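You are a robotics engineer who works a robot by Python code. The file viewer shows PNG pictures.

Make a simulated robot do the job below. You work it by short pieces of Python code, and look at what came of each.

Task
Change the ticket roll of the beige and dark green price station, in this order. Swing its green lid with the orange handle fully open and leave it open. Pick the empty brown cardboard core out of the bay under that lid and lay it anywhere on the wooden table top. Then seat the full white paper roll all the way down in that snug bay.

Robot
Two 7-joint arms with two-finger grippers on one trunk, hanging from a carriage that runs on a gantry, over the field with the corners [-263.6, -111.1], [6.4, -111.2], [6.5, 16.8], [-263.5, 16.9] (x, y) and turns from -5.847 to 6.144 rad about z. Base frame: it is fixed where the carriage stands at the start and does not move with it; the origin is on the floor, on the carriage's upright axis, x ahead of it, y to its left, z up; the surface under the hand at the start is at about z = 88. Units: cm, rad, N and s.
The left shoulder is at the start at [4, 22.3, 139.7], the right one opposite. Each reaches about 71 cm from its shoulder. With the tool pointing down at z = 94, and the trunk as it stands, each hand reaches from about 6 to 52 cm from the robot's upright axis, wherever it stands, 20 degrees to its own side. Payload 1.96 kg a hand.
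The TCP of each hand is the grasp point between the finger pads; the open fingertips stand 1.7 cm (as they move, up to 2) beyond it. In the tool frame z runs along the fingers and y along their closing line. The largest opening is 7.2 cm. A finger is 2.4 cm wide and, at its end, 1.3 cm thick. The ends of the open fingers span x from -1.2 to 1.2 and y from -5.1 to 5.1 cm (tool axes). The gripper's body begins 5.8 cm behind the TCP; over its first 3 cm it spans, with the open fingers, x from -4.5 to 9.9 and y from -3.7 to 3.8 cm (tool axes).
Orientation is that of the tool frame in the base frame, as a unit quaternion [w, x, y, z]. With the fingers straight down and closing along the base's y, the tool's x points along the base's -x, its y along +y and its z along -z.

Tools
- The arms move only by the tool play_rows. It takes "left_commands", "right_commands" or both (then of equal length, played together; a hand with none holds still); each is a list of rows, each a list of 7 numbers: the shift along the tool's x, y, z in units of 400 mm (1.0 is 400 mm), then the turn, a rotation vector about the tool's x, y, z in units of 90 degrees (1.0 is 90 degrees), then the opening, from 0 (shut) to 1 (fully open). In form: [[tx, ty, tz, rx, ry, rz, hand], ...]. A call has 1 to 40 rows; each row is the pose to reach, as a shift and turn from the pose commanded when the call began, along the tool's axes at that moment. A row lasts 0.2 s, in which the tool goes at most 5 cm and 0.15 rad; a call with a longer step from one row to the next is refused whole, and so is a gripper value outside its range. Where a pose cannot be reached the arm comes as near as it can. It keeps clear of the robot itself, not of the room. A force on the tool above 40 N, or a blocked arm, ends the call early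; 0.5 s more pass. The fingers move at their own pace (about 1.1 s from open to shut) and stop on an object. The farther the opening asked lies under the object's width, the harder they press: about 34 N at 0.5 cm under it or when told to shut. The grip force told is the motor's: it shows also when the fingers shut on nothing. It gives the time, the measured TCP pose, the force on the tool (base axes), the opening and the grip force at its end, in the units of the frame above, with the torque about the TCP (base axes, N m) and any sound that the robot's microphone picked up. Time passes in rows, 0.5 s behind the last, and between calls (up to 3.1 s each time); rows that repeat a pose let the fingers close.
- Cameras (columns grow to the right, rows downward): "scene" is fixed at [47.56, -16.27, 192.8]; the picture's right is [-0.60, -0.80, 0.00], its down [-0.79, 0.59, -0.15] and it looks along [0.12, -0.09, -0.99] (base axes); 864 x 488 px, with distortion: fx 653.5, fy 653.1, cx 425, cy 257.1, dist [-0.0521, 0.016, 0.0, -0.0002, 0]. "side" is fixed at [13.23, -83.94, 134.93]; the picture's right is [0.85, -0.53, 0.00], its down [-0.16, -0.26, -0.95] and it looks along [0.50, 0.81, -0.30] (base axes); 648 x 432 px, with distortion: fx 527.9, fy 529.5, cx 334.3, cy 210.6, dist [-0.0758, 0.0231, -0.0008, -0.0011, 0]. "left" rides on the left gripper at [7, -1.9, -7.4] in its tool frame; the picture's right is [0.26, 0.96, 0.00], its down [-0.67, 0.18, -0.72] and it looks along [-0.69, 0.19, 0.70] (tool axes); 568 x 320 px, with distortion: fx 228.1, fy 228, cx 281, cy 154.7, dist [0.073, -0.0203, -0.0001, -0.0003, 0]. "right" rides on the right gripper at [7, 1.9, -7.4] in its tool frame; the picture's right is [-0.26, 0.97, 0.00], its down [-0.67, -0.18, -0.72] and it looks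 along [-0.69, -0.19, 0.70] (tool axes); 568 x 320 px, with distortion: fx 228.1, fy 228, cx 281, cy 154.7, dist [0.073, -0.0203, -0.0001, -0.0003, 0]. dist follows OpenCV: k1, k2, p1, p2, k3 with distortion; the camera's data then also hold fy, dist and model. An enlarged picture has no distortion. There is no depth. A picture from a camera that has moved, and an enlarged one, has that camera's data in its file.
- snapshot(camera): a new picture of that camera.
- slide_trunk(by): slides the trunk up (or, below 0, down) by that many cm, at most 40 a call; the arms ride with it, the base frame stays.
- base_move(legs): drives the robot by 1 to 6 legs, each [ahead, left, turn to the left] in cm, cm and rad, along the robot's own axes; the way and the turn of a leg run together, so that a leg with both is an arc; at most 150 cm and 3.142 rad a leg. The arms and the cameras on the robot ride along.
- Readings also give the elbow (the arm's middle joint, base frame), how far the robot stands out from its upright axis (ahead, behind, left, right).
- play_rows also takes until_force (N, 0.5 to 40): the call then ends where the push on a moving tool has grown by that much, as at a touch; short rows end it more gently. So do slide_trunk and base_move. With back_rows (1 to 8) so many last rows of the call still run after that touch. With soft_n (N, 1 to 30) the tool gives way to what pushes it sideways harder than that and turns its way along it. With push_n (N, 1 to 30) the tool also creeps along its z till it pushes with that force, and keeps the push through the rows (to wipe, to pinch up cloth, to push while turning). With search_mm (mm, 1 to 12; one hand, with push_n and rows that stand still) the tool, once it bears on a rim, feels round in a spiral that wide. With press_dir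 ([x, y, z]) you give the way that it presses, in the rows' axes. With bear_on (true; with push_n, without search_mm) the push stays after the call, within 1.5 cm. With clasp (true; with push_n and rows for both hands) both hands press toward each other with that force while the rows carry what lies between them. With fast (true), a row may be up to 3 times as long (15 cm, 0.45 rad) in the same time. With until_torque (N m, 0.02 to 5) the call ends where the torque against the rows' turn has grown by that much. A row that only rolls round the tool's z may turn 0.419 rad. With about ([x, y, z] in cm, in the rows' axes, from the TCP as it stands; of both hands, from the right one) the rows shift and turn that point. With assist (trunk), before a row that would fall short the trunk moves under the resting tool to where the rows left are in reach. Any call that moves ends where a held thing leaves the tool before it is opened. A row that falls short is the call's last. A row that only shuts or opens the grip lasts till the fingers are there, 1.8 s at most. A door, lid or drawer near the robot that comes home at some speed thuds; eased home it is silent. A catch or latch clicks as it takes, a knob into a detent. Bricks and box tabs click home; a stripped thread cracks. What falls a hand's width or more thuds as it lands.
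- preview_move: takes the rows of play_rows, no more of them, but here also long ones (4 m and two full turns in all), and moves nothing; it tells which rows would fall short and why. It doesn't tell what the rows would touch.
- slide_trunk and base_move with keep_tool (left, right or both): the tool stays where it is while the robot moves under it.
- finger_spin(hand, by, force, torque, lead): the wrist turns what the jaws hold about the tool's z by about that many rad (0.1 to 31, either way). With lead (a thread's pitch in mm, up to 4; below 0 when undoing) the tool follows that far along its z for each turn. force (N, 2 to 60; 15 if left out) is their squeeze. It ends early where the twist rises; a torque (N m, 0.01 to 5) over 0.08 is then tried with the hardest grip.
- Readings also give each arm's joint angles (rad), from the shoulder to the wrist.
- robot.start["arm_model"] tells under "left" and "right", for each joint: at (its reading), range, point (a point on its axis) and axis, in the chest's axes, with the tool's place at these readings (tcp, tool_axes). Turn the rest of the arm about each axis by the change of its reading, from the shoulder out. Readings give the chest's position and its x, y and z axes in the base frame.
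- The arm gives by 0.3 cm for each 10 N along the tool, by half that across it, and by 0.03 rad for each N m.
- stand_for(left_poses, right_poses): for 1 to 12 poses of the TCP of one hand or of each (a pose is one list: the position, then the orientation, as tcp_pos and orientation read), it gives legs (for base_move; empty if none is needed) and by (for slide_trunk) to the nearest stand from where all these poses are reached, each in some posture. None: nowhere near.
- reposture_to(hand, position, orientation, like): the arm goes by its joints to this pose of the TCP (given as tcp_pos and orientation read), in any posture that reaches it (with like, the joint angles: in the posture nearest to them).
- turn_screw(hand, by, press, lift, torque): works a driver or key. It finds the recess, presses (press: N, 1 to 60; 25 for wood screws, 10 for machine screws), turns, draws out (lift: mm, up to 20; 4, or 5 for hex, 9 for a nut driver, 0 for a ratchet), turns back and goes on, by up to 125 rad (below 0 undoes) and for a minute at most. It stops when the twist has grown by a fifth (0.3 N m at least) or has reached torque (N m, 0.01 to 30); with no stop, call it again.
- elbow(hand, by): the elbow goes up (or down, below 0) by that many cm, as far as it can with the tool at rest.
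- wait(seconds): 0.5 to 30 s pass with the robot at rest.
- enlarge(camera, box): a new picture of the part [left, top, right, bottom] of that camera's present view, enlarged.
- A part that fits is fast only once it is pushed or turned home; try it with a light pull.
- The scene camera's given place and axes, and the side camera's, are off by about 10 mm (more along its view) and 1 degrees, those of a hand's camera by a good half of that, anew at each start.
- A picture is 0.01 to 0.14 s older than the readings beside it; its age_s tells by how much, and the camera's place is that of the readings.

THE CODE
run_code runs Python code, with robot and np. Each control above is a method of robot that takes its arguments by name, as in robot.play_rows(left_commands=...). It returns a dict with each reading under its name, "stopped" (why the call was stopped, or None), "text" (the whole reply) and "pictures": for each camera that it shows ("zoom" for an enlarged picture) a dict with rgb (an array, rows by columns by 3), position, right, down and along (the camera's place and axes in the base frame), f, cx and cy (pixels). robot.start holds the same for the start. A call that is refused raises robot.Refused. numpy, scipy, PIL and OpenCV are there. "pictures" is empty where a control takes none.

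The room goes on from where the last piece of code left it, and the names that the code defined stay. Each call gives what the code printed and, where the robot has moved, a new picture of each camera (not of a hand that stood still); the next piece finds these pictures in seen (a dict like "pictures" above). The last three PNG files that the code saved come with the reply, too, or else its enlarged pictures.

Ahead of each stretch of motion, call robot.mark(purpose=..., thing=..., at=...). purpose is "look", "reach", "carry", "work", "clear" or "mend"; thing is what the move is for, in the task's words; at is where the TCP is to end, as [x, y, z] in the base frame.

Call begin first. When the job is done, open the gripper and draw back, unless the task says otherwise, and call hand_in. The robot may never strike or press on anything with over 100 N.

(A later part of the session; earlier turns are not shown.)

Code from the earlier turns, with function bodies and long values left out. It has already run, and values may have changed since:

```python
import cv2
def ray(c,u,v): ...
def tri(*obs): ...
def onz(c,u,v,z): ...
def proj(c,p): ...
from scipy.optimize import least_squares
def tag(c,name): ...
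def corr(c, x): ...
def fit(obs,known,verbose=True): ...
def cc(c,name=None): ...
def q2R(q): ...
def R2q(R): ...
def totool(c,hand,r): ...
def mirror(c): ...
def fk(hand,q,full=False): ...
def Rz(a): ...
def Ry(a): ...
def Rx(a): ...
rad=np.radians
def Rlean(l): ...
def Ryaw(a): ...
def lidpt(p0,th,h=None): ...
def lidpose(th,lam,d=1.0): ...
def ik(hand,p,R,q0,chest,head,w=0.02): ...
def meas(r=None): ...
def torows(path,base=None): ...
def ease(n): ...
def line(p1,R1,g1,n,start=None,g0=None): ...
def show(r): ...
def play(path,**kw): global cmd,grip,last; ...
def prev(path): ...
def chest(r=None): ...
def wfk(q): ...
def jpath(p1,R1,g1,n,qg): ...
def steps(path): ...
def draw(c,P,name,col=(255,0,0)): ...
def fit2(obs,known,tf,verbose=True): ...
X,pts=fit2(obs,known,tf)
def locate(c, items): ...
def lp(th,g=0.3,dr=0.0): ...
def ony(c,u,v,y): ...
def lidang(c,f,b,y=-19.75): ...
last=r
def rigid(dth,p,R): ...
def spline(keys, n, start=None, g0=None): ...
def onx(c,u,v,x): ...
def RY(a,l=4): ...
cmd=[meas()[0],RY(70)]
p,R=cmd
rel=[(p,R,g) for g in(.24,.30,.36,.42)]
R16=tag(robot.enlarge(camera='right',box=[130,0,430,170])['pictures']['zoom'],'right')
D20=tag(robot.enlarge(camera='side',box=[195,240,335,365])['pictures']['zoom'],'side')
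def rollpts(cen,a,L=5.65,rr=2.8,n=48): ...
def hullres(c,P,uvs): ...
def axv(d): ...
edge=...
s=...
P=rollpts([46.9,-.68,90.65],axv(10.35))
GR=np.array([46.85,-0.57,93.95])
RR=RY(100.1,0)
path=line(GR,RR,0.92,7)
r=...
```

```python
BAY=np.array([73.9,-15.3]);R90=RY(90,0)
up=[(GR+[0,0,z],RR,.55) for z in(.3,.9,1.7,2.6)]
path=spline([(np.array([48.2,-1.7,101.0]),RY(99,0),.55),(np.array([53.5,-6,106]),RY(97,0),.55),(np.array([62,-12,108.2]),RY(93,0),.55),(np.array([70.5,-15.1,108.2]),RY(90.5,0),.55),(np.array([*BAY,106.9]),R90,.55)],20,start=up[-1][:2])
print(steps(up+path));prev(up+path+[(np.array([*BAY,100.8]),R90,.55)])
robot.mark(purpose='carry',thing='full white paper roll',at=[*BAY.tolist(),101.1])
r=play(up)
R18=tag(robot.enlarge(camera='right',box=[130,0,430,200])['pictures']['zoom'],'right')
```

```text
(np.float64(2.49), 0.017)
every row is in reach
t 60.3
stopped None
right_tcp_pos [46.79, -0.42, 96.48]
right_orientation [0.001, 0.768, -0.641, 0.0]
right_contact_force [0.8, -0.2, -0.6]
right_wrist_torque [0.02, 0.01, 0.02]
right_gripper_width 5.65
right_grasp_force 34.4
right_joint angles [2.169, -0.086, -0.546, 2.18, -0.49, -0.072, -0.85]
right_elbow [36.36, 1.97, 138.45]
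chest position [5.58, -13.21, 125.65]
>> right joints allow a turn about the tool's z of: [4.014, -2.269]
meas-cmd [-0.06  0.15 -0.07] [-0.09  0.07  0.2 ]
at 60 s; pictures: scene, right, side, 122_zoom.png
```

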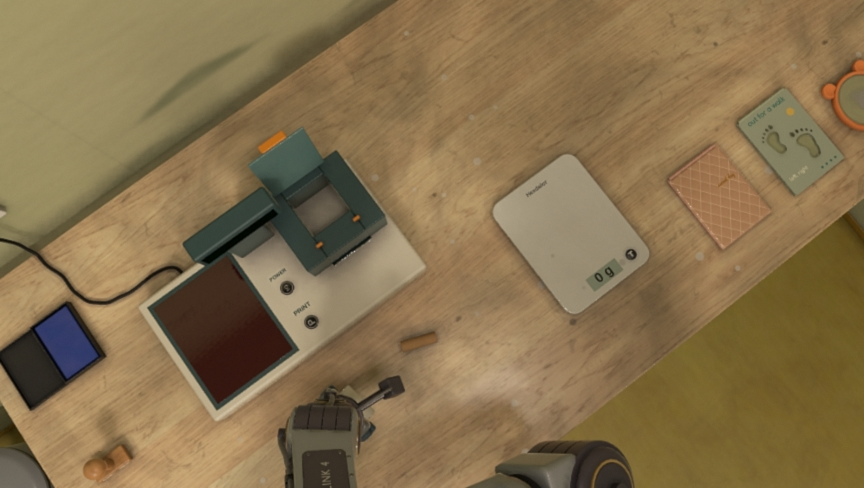

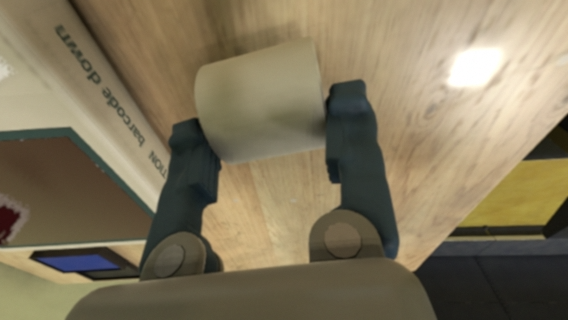

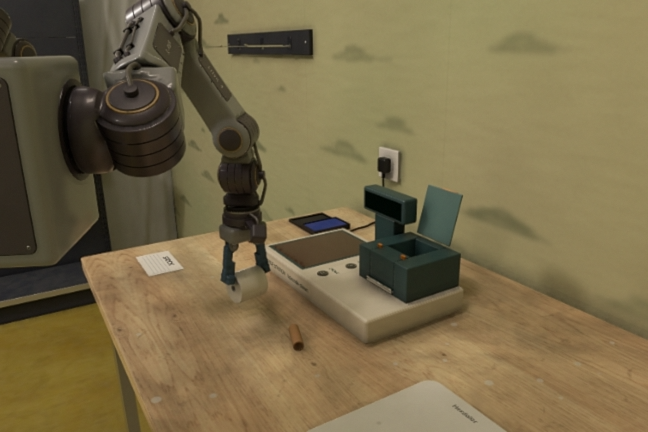

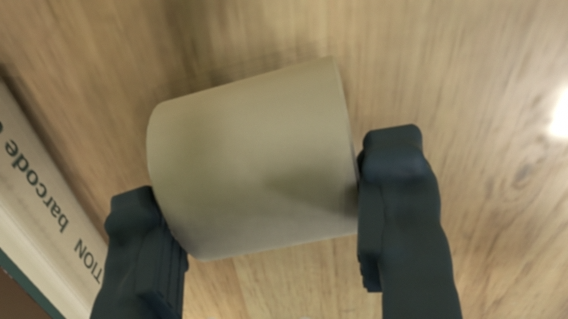

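```python
r=play(path);rE=last
R19=tag(robot.enlarge(camera='right',box=[110,0,450,200])['pictures']['zoom'],'right')
D22=tag(robot.enlarge(camera='side',box=[365,180,480,275])['pictures']['zoom'],'side')
```

```text
t 64.8
stopped None
right_tcp_pos [73.84, -15.37, 106.78]
right_orientation [0.0, -0.706, 0.708, -0.002]
right_contact_force [-0.1, 0.4, -1.0]
right_wrist_torque [-0.01, 0.01, -0.02]
right_gripper_width 5.65
right_grasp_force 33.6
right_joint angles [2.351, 0.733, -0.988, 1.187, -0.557, -0.89, -1.107]
right_elbow [50.8, -14.97, 137.07]
chest position [5.58, -13.22, 125.64]
>> right joints allow a turn about the tool's z of: [5.585, -2.618]
meas-cmd [-0.06 -0.07 -0.12] [-0.16 -0.16 -0.16]
at 65 s; pictures: scene, right, side, 125_zoom.png, 126_zoom.png
```

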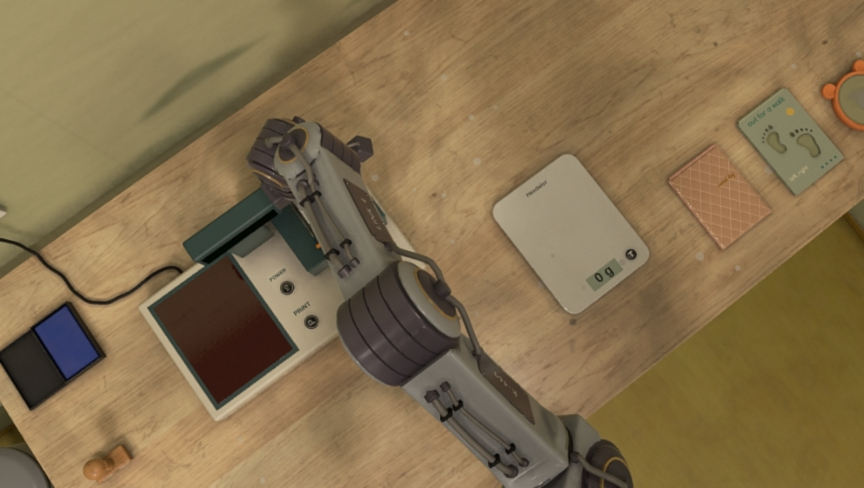

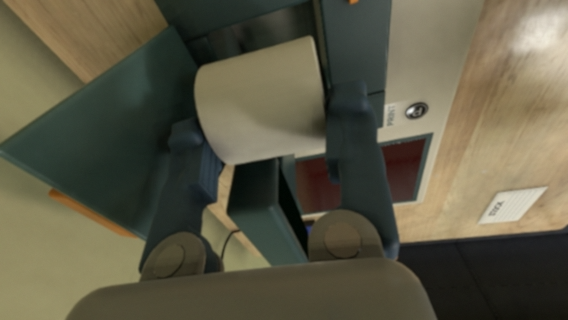

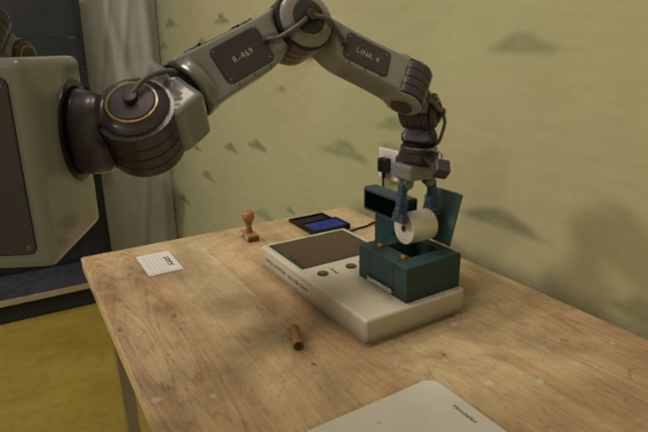

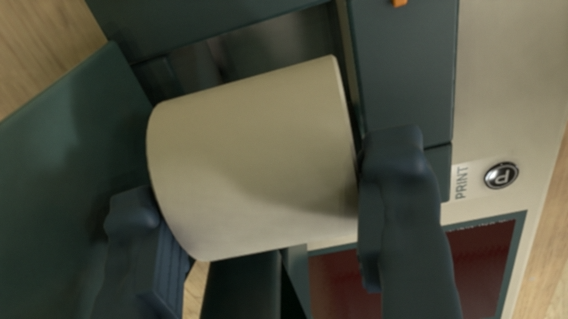

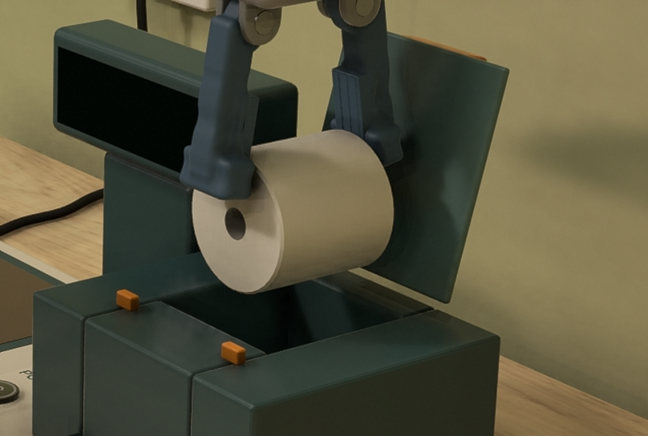

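```python
e19=[(170,99),(250,77),(320,57),(341,75),(351,120),(340,236),(280,249),(215,261),(175,236),(155,190),(147,140)]
e22=[(200,265),(193,220),(225,285),(250,293),(300,282),(360,267),(390,240),(393,195),(340,129),(300,135),(270,143)]
s=least_squares(lambda x:np.r_[hullres(cc(R19),rollpts(x[:3],axv(x[3]),5.64,2.81),e19)],[73.85,-15.3,103.4,0.01],diff_step=1e-3,x_scale=[1,1,1,10]);print('hand',s.x,s.fun)
s2=least_squares(lambda x:np.r_[hullres(cc(R19),rollpts(x[:3],axv(x[3]-10),5.64,2.81),e19),hullres(cc(D22),rollpts(x[:3],axv(x[3]-10),5.64,2.81),e22)],[73.85,-15.3,103.4,10],diff_step=1e-3,x_scale=[1,1,1,10]);print('both',s2.x,s2.fun)
c=cc(R19)
print('right rim',onz(c,162,57,99.2),onz(c,330,2,99.2),'front rim',onz(c,347,5,99.2),onz(c,364,120,99.2),'seamL front',onz(c,451,143,99.2),'box FL',onz(c,449,200,99.2))
print('bay rim side',[onz(cc(D22),*uv,99.2) for uv in[(161,301),(267,354),(404,318),(292,265)]])
P=list(rollpts(s2.x[:3],axv(s2.x[3]-10),5.64,2.81))+[[x,y,99.2] for x in np.linspace(70.3,77.4,12) for y in(-18.65,-11.95)]+[[x,y,99.2] for y in np.linspace(-18.65,-11.95,12) for x in(70.3,77.4)]
draw(R19,P,'a.png');draw(D22,P,'b.png')
```

```text
hand [ 74.05 -15.53 103.4   -0.24] [-0.83  0.14  0.26  0.59 -0.28  0.71 -0.85 -0.48  0.25  0.26 -0.13]
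both [ 74.07 -15.53 103.37   9.38] [-0.11  0.3  -0.06  0.31 -0.74  0.41 -1.41 -1.33  0.32  0.34  0.02 -4.94
  2.56  1.33  1.1  -0.43 -0.59 -1.73 -1.59  0.07 -0.5   1.07]
right rim [ 77.48 -18.6   99.2 ] [ 71.02 -18.64  99.2 ] front rim [ 70.47 -18.4   99.2 ] [ 70.43 -13.97  99.2 ] seamL front [ 66.81 -11.81  99.2 ] box FL [66.78 -8.39 99.2 ]
bay rim side [array([ 70.45, -12.06,  99.2 ]), array([ 70.39, -18.69,  99.2 ]), array([ 77.3 , -18.84,  99.2 ]), array([ 77.58, -11.82,  99.2 ])]
at 65 s; pictures: a.png, b.png
```

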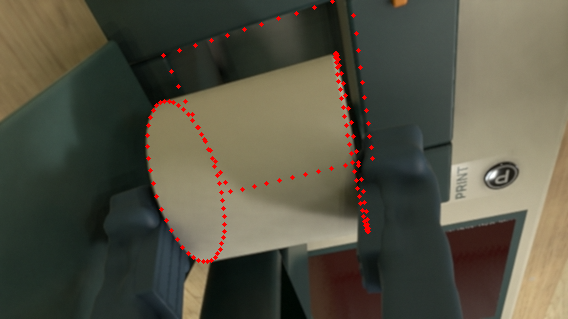

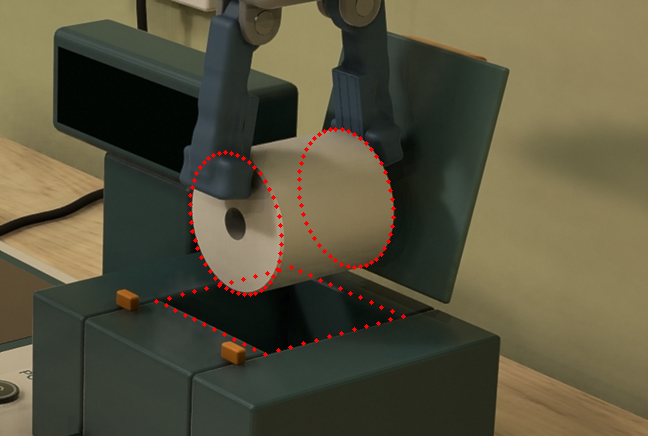

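```python
cmd=[meas(rE)[0],R90];p=cmd[0].copy()
T=np.array([p[0]-0.24,p[1]+0.2])
path=[(np.array([*(p[:2]+(T-p[:2])*min(1,(i+1)/3)),z]),R90,.55) for i,z in enumerate(list(np.linspace(106.45,101.9,11))+[101.6,101.4,101.25])]
robot.mark(purpose='carry',thing='full white paper roll',at=path[-1][0].tolist())
r=play(path,until_force=3)
R20=tag(robot.enlarge(camera='right',box=[110,0,450,200])['pictures']['zoom'],'right')
D23=tag(robot.enlarge(camera='side',box=[365,195,470,275])['pictures']['zoom'],'side')
```

```text
t 68.0
stopped None
right_tcp_pos [73.73, -15.11, 101.43]
right_orientation [0.0, -0.706, 0.708, -0.001]
right_contact_force [-0.6, 0.0, 0.2]
right_wrist_torque [0.01, 0.01, -0.01]
right_gripper_width 5.65
right_grasp_force 34.2
right_joint angles [2.197, 0.785, -0.88, 1.175, -0.531, -0.78, -1.112]
right_elbow [51.73, -14.38, 134.22]
chest position [5.59, -13.21, 125.64]
>> right joints allow a turn about the tool's z of: [5.411, -2.618]
meas-cmd [0.13 0.06 0.18] [-0.08 -0.08 -0.16]
at 68 s; pictures: scene, right, side, 129_zoom.png, 130_zoom.png
```

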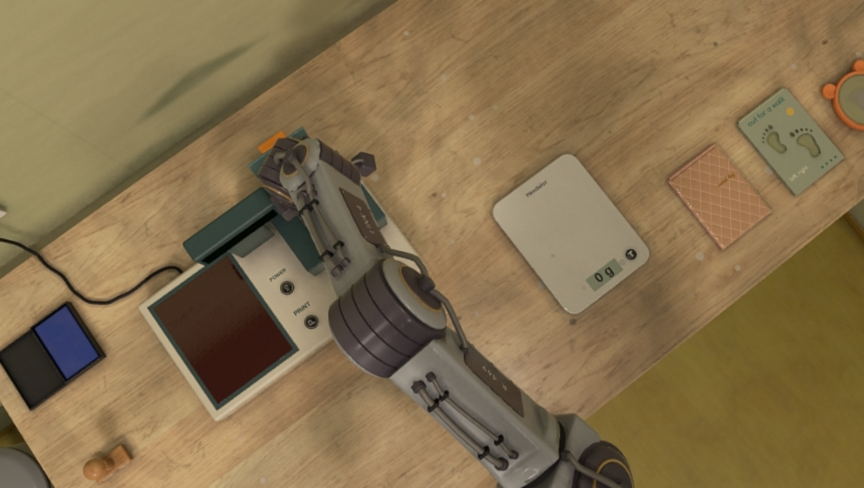

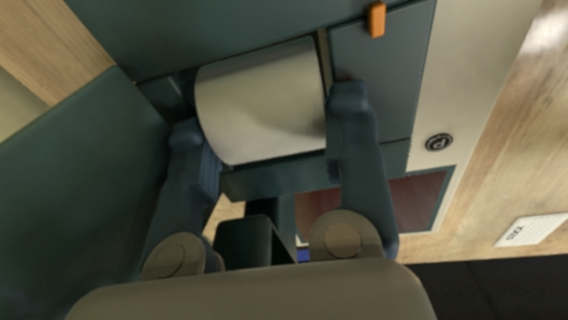

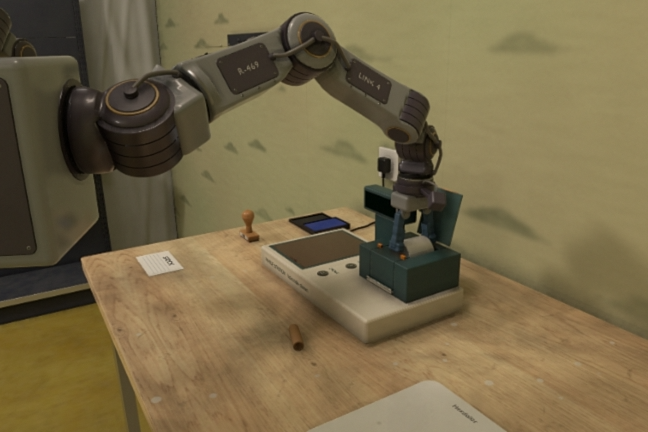

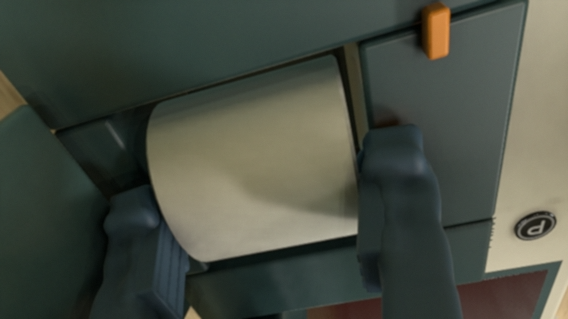

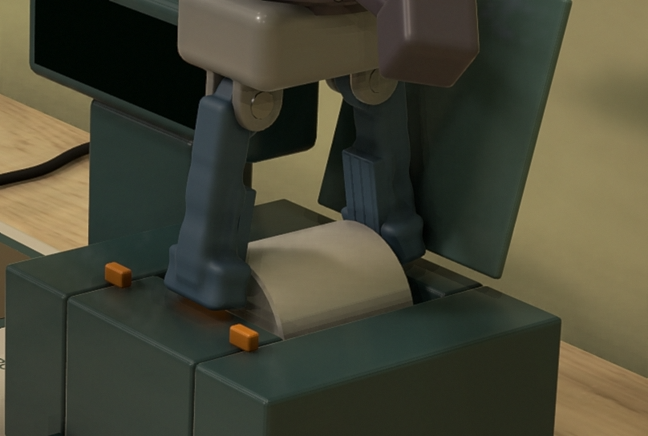

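```python
p=cmd[0].copy();q=p-[0,0,0.2]
r=play([(p-[0,0,.1],R90,.55),(q,R90,.55)],until_force=3)
q=cmd[0].copy()
robot.mark(purpose='clear',thing='full white paper roll',at=q.tolist())
r=play([(q,R90,.735),(q,R90,.785),(q,R90,.85),(q,R90,.85)])
R21=tag(robot.enlarge(camera='right',box=[110,0,450,200])['pictures']['zoom'],'right')
D24=tag(robot.enlarge(camera='side',box=[365,195,470,275])['pictures']['zoom'],'side')
```

```text
t 69.1
stopped stopped in row 2 (right hand): the force on the tool changed by as much as was asked; the commanded pose now lies on the row's line, as far along as the tool got
right_tcp_pos [73.73, -15.11, 101.42]
right_orientation [0.0, -0.706, 0.708, -0.001]
right_contact_force [-0.4, 0.8, 0.4]
right_wrist_torque [-0.01, 0.03, 0.03]
right_gripper_width 5.65
right_grasp_force 33.1
right_joint angles [2.197, 0.785, -0.88, 1.173, -0.532, -0.782, -1.112]
right_elbow [51.81, -14.17, 134.22]
chest position [5.59, -13.21, 125.63]
>> right joints allow a turn about the tool's z of: [5.411, -2.618]
>> stopped in row 2 (right hand): the force on the tool changed by as much as was asked; the commanded pose now lies on the row's line, as far along as the tool got
meas-cmd [0.13 0.06 0.37] [-0.08 -0.08 -0.16]
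t 70.3
stopped None
right_tcp_pos [73.61, -15.03, 101.38]
right_orientation [-0.002, 0.711, -0.703, 0.001]
right_contact_force [-5.4, 0.0, 2.8]
right_wrist_torque [0.03, -0.17, 0.2]
right_gripper_width 6.15
right_grasp_force 0.2
right_joint angles [2.196, 0.78, -0.885, 1.18, -0.536, -0.771, -1.121]
right_elbow [51.85, -14.03, 134.0]
chest position [5.53, -13.21, 125.64]
>> left_mean force: [-0.04, -0.14, 0.42]
>> right_mean force: [-5.1, 0.02, 1.72]
>> right joints allow a turn about the tool's z of: [5.411, -2.618]
meas-cmd [-0.12  0.08 -0.04] [ 0.08 -0.24  0.65]
at 70 s; pictures: scene, right, side, 134_zoom.png, 135_zoom.png
```

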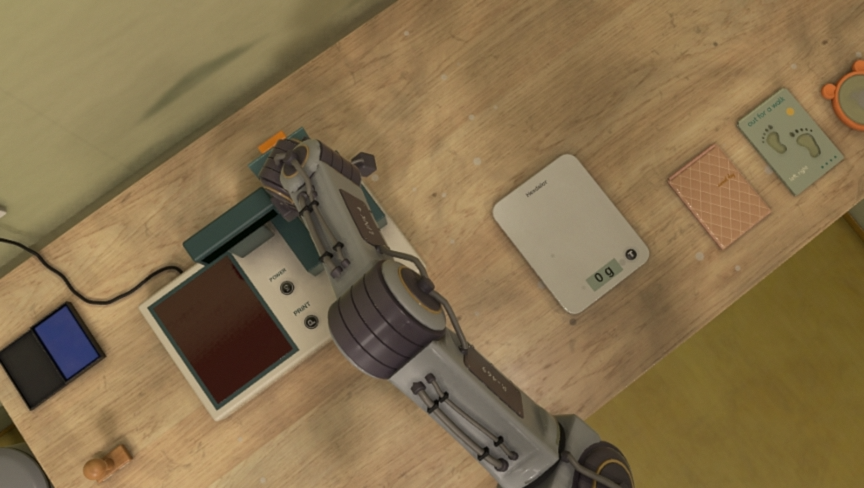

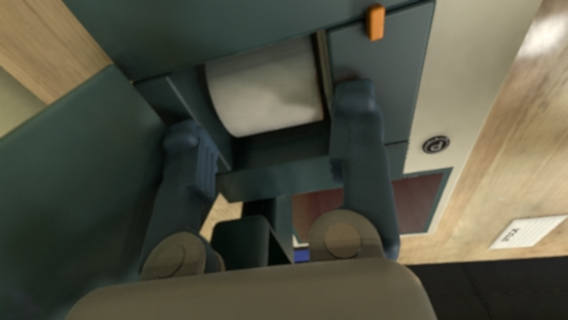

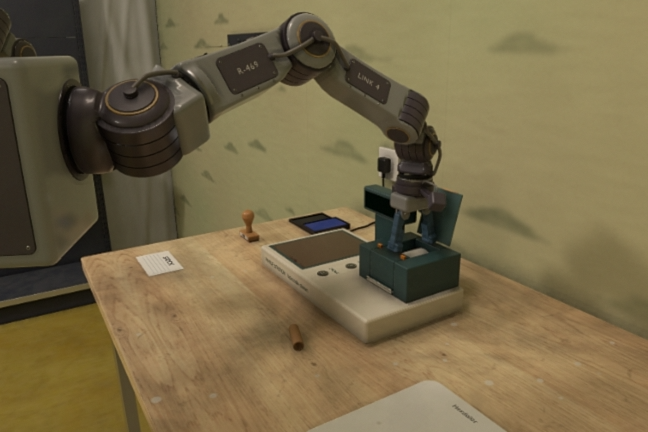

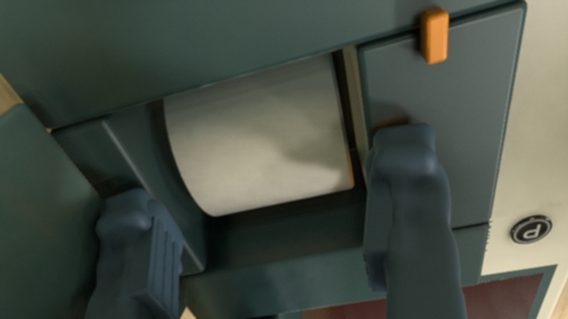

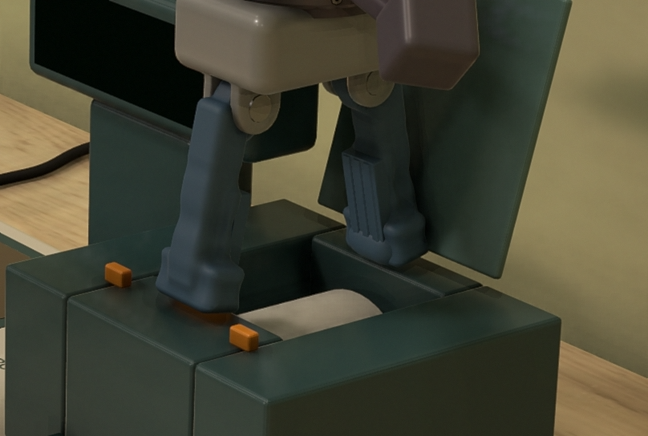

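```python
p=cmd[0].copy()
END=np.array([56.0,-15.5,110.0])
path=spline([(p+[-0.6,0,1.0],R90,.85),(p+[-2.2,0,4.5],R90,.88),(np.array([65.5,-15.4,109.0]),RY(86,0),1.0),(END,RY(80,0),1.0)],15)
print(steps(path));prev(path)
robot.mark(purpose='clear',thing='full white paper roll',at=END.tolist())
r=play(path)
S11=tag(robot.enlarge(camera='scene',box=[250,120,400,280])['pictures']['zoom'],'scene')
D25=tag(robot.enlarge(camera='side',box=[365,180,490,275])['pictures']['zoom'],'side')
S12=tag(robot.enlarge(camera='scene',box=[280,165,370,245])['pictures']['zoom'],'scene')
```

```text
(np.float64(2.0), 0.024)
every row is in reach
t 73.8
stopped None
right_tcp_pos [55.88, -15.32, 109.92]
right_orientation [0.001, -0.646, 0.764, -0.001]
right_contact_force [-0.2, -0.3, 0.2]
right_wrist_torque [0.02, -0.02, 0.01]
right_gripper_width 7.19
right_grasp_force 0.0
right_joint angles [2.573, 0.127, -1.225, 2.213, -0.574, -0.52, -1.143]
right_elbow [39.13, -8.39, 146.92]
chest position [5.58, -13.21, 125.64]
>> right joints allow a turn about the tool's z of: [4.189, -1.92]
meas-cmd [-0.12  0.18 -0.08] [-0.01 -0.16  0.43]
at 74 s; pictures: scene, right, side, 139_zoom.png, 140_zoom.png, 141_zoom.png
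```

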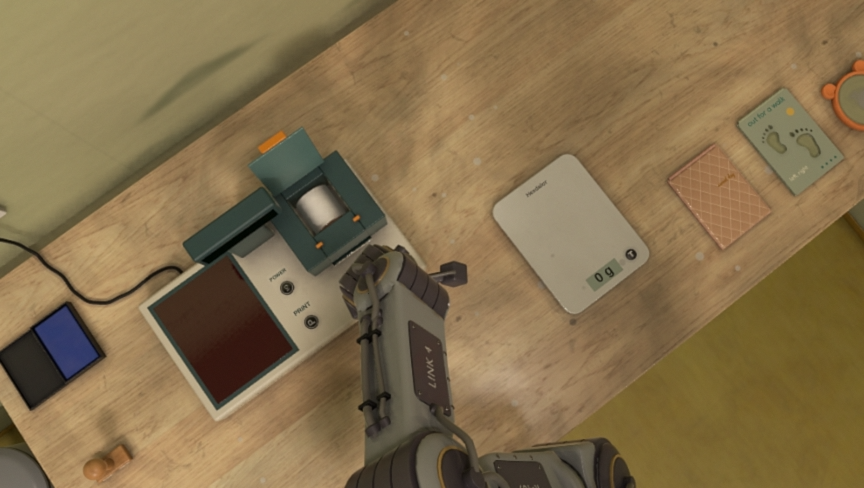

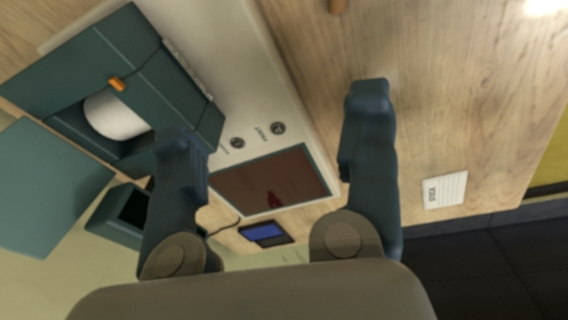

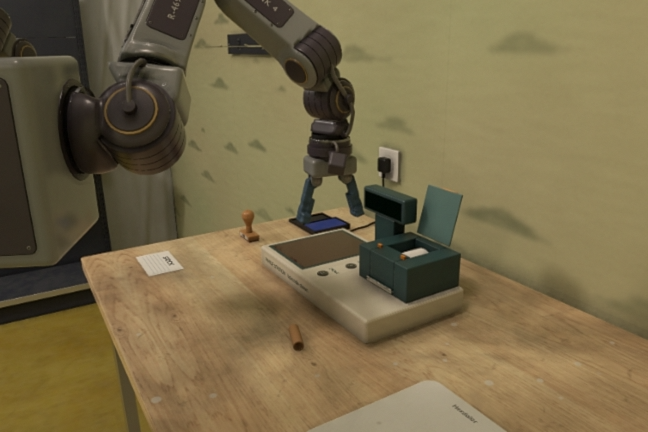

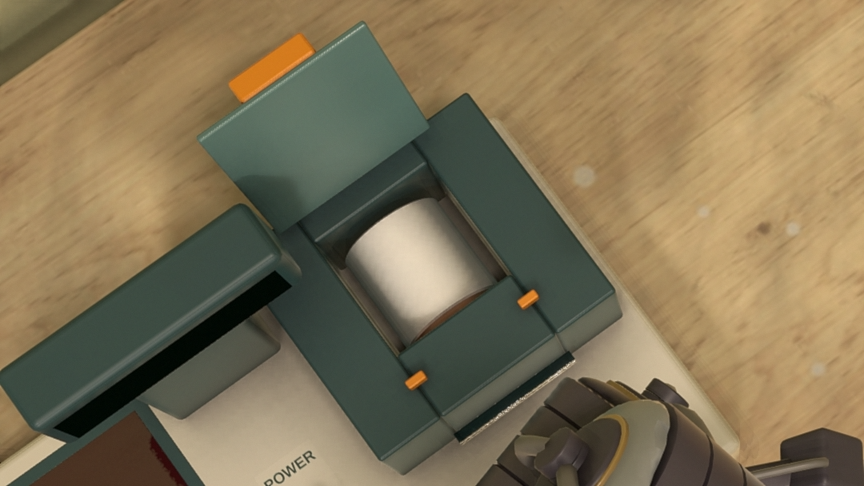

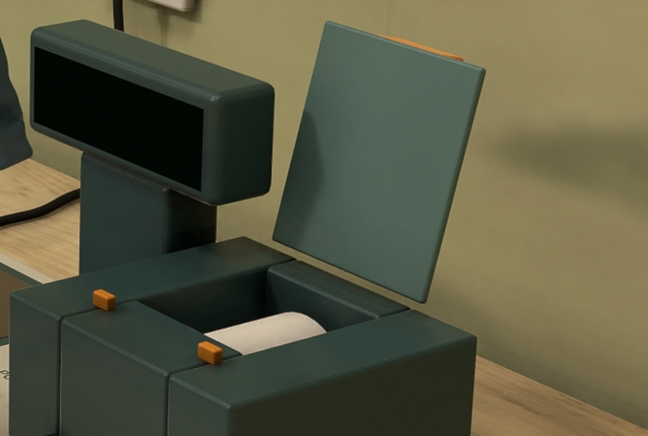

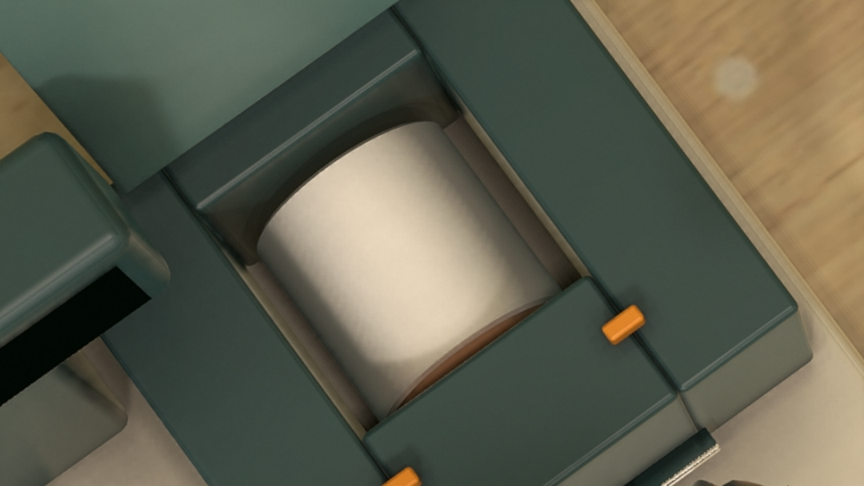

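```python
eS=[(259,245),(290,195),(350,150),(425,121),(470,166),(520,235),(555,285),(290,298),(330,352),(370,407)]
eD=[(210,332),(250,321),(288,312),(310,318),(323,330)]
s=least_squares(lambda x:np.r_[hullres(cc(S12),rollpts(x[:3],axv(x[3]-10),5.64,2.81),eS),hullres(cc(D25),rollpts(x[:3],axv(x[3]-10),5.64,2.81),eD)],[73.85,-15.3,95.6,10],diff_step=1e-3,x_scale=[1,1,1,10])
print('roll centre',s.x[:3],'yaw',s.x[3]-10,'bottom',s.x[2]-2.81,s.fun)
print('floor',pts['boxBFR'][2],pts['boxBFL'][2],'lid',lidang(D25,(484,68),(423,302))[2])
print('core',onz(cc(seen['side'],'side'),296,337,88.75))
```

```text
roll centre [ 73.9  -15.16  95.42] yaw -0.43836444761843296 bottom 92.60778906878383 [ 2.17 -1.29 -0.87  0.09  0.48  0.51  1.54 -0.3   0.83  1.39 -0.46 -0.9
 -0.12  0.46  1.46]
floor 92.84456279951975 92.76024884557009 lid 105.29508037979602
core [ 49.08 -15.39  88.75]
at 74 s; pictures: none, as the robot has not moved
```

Request:
hand_in()

```text
Handed in.
```

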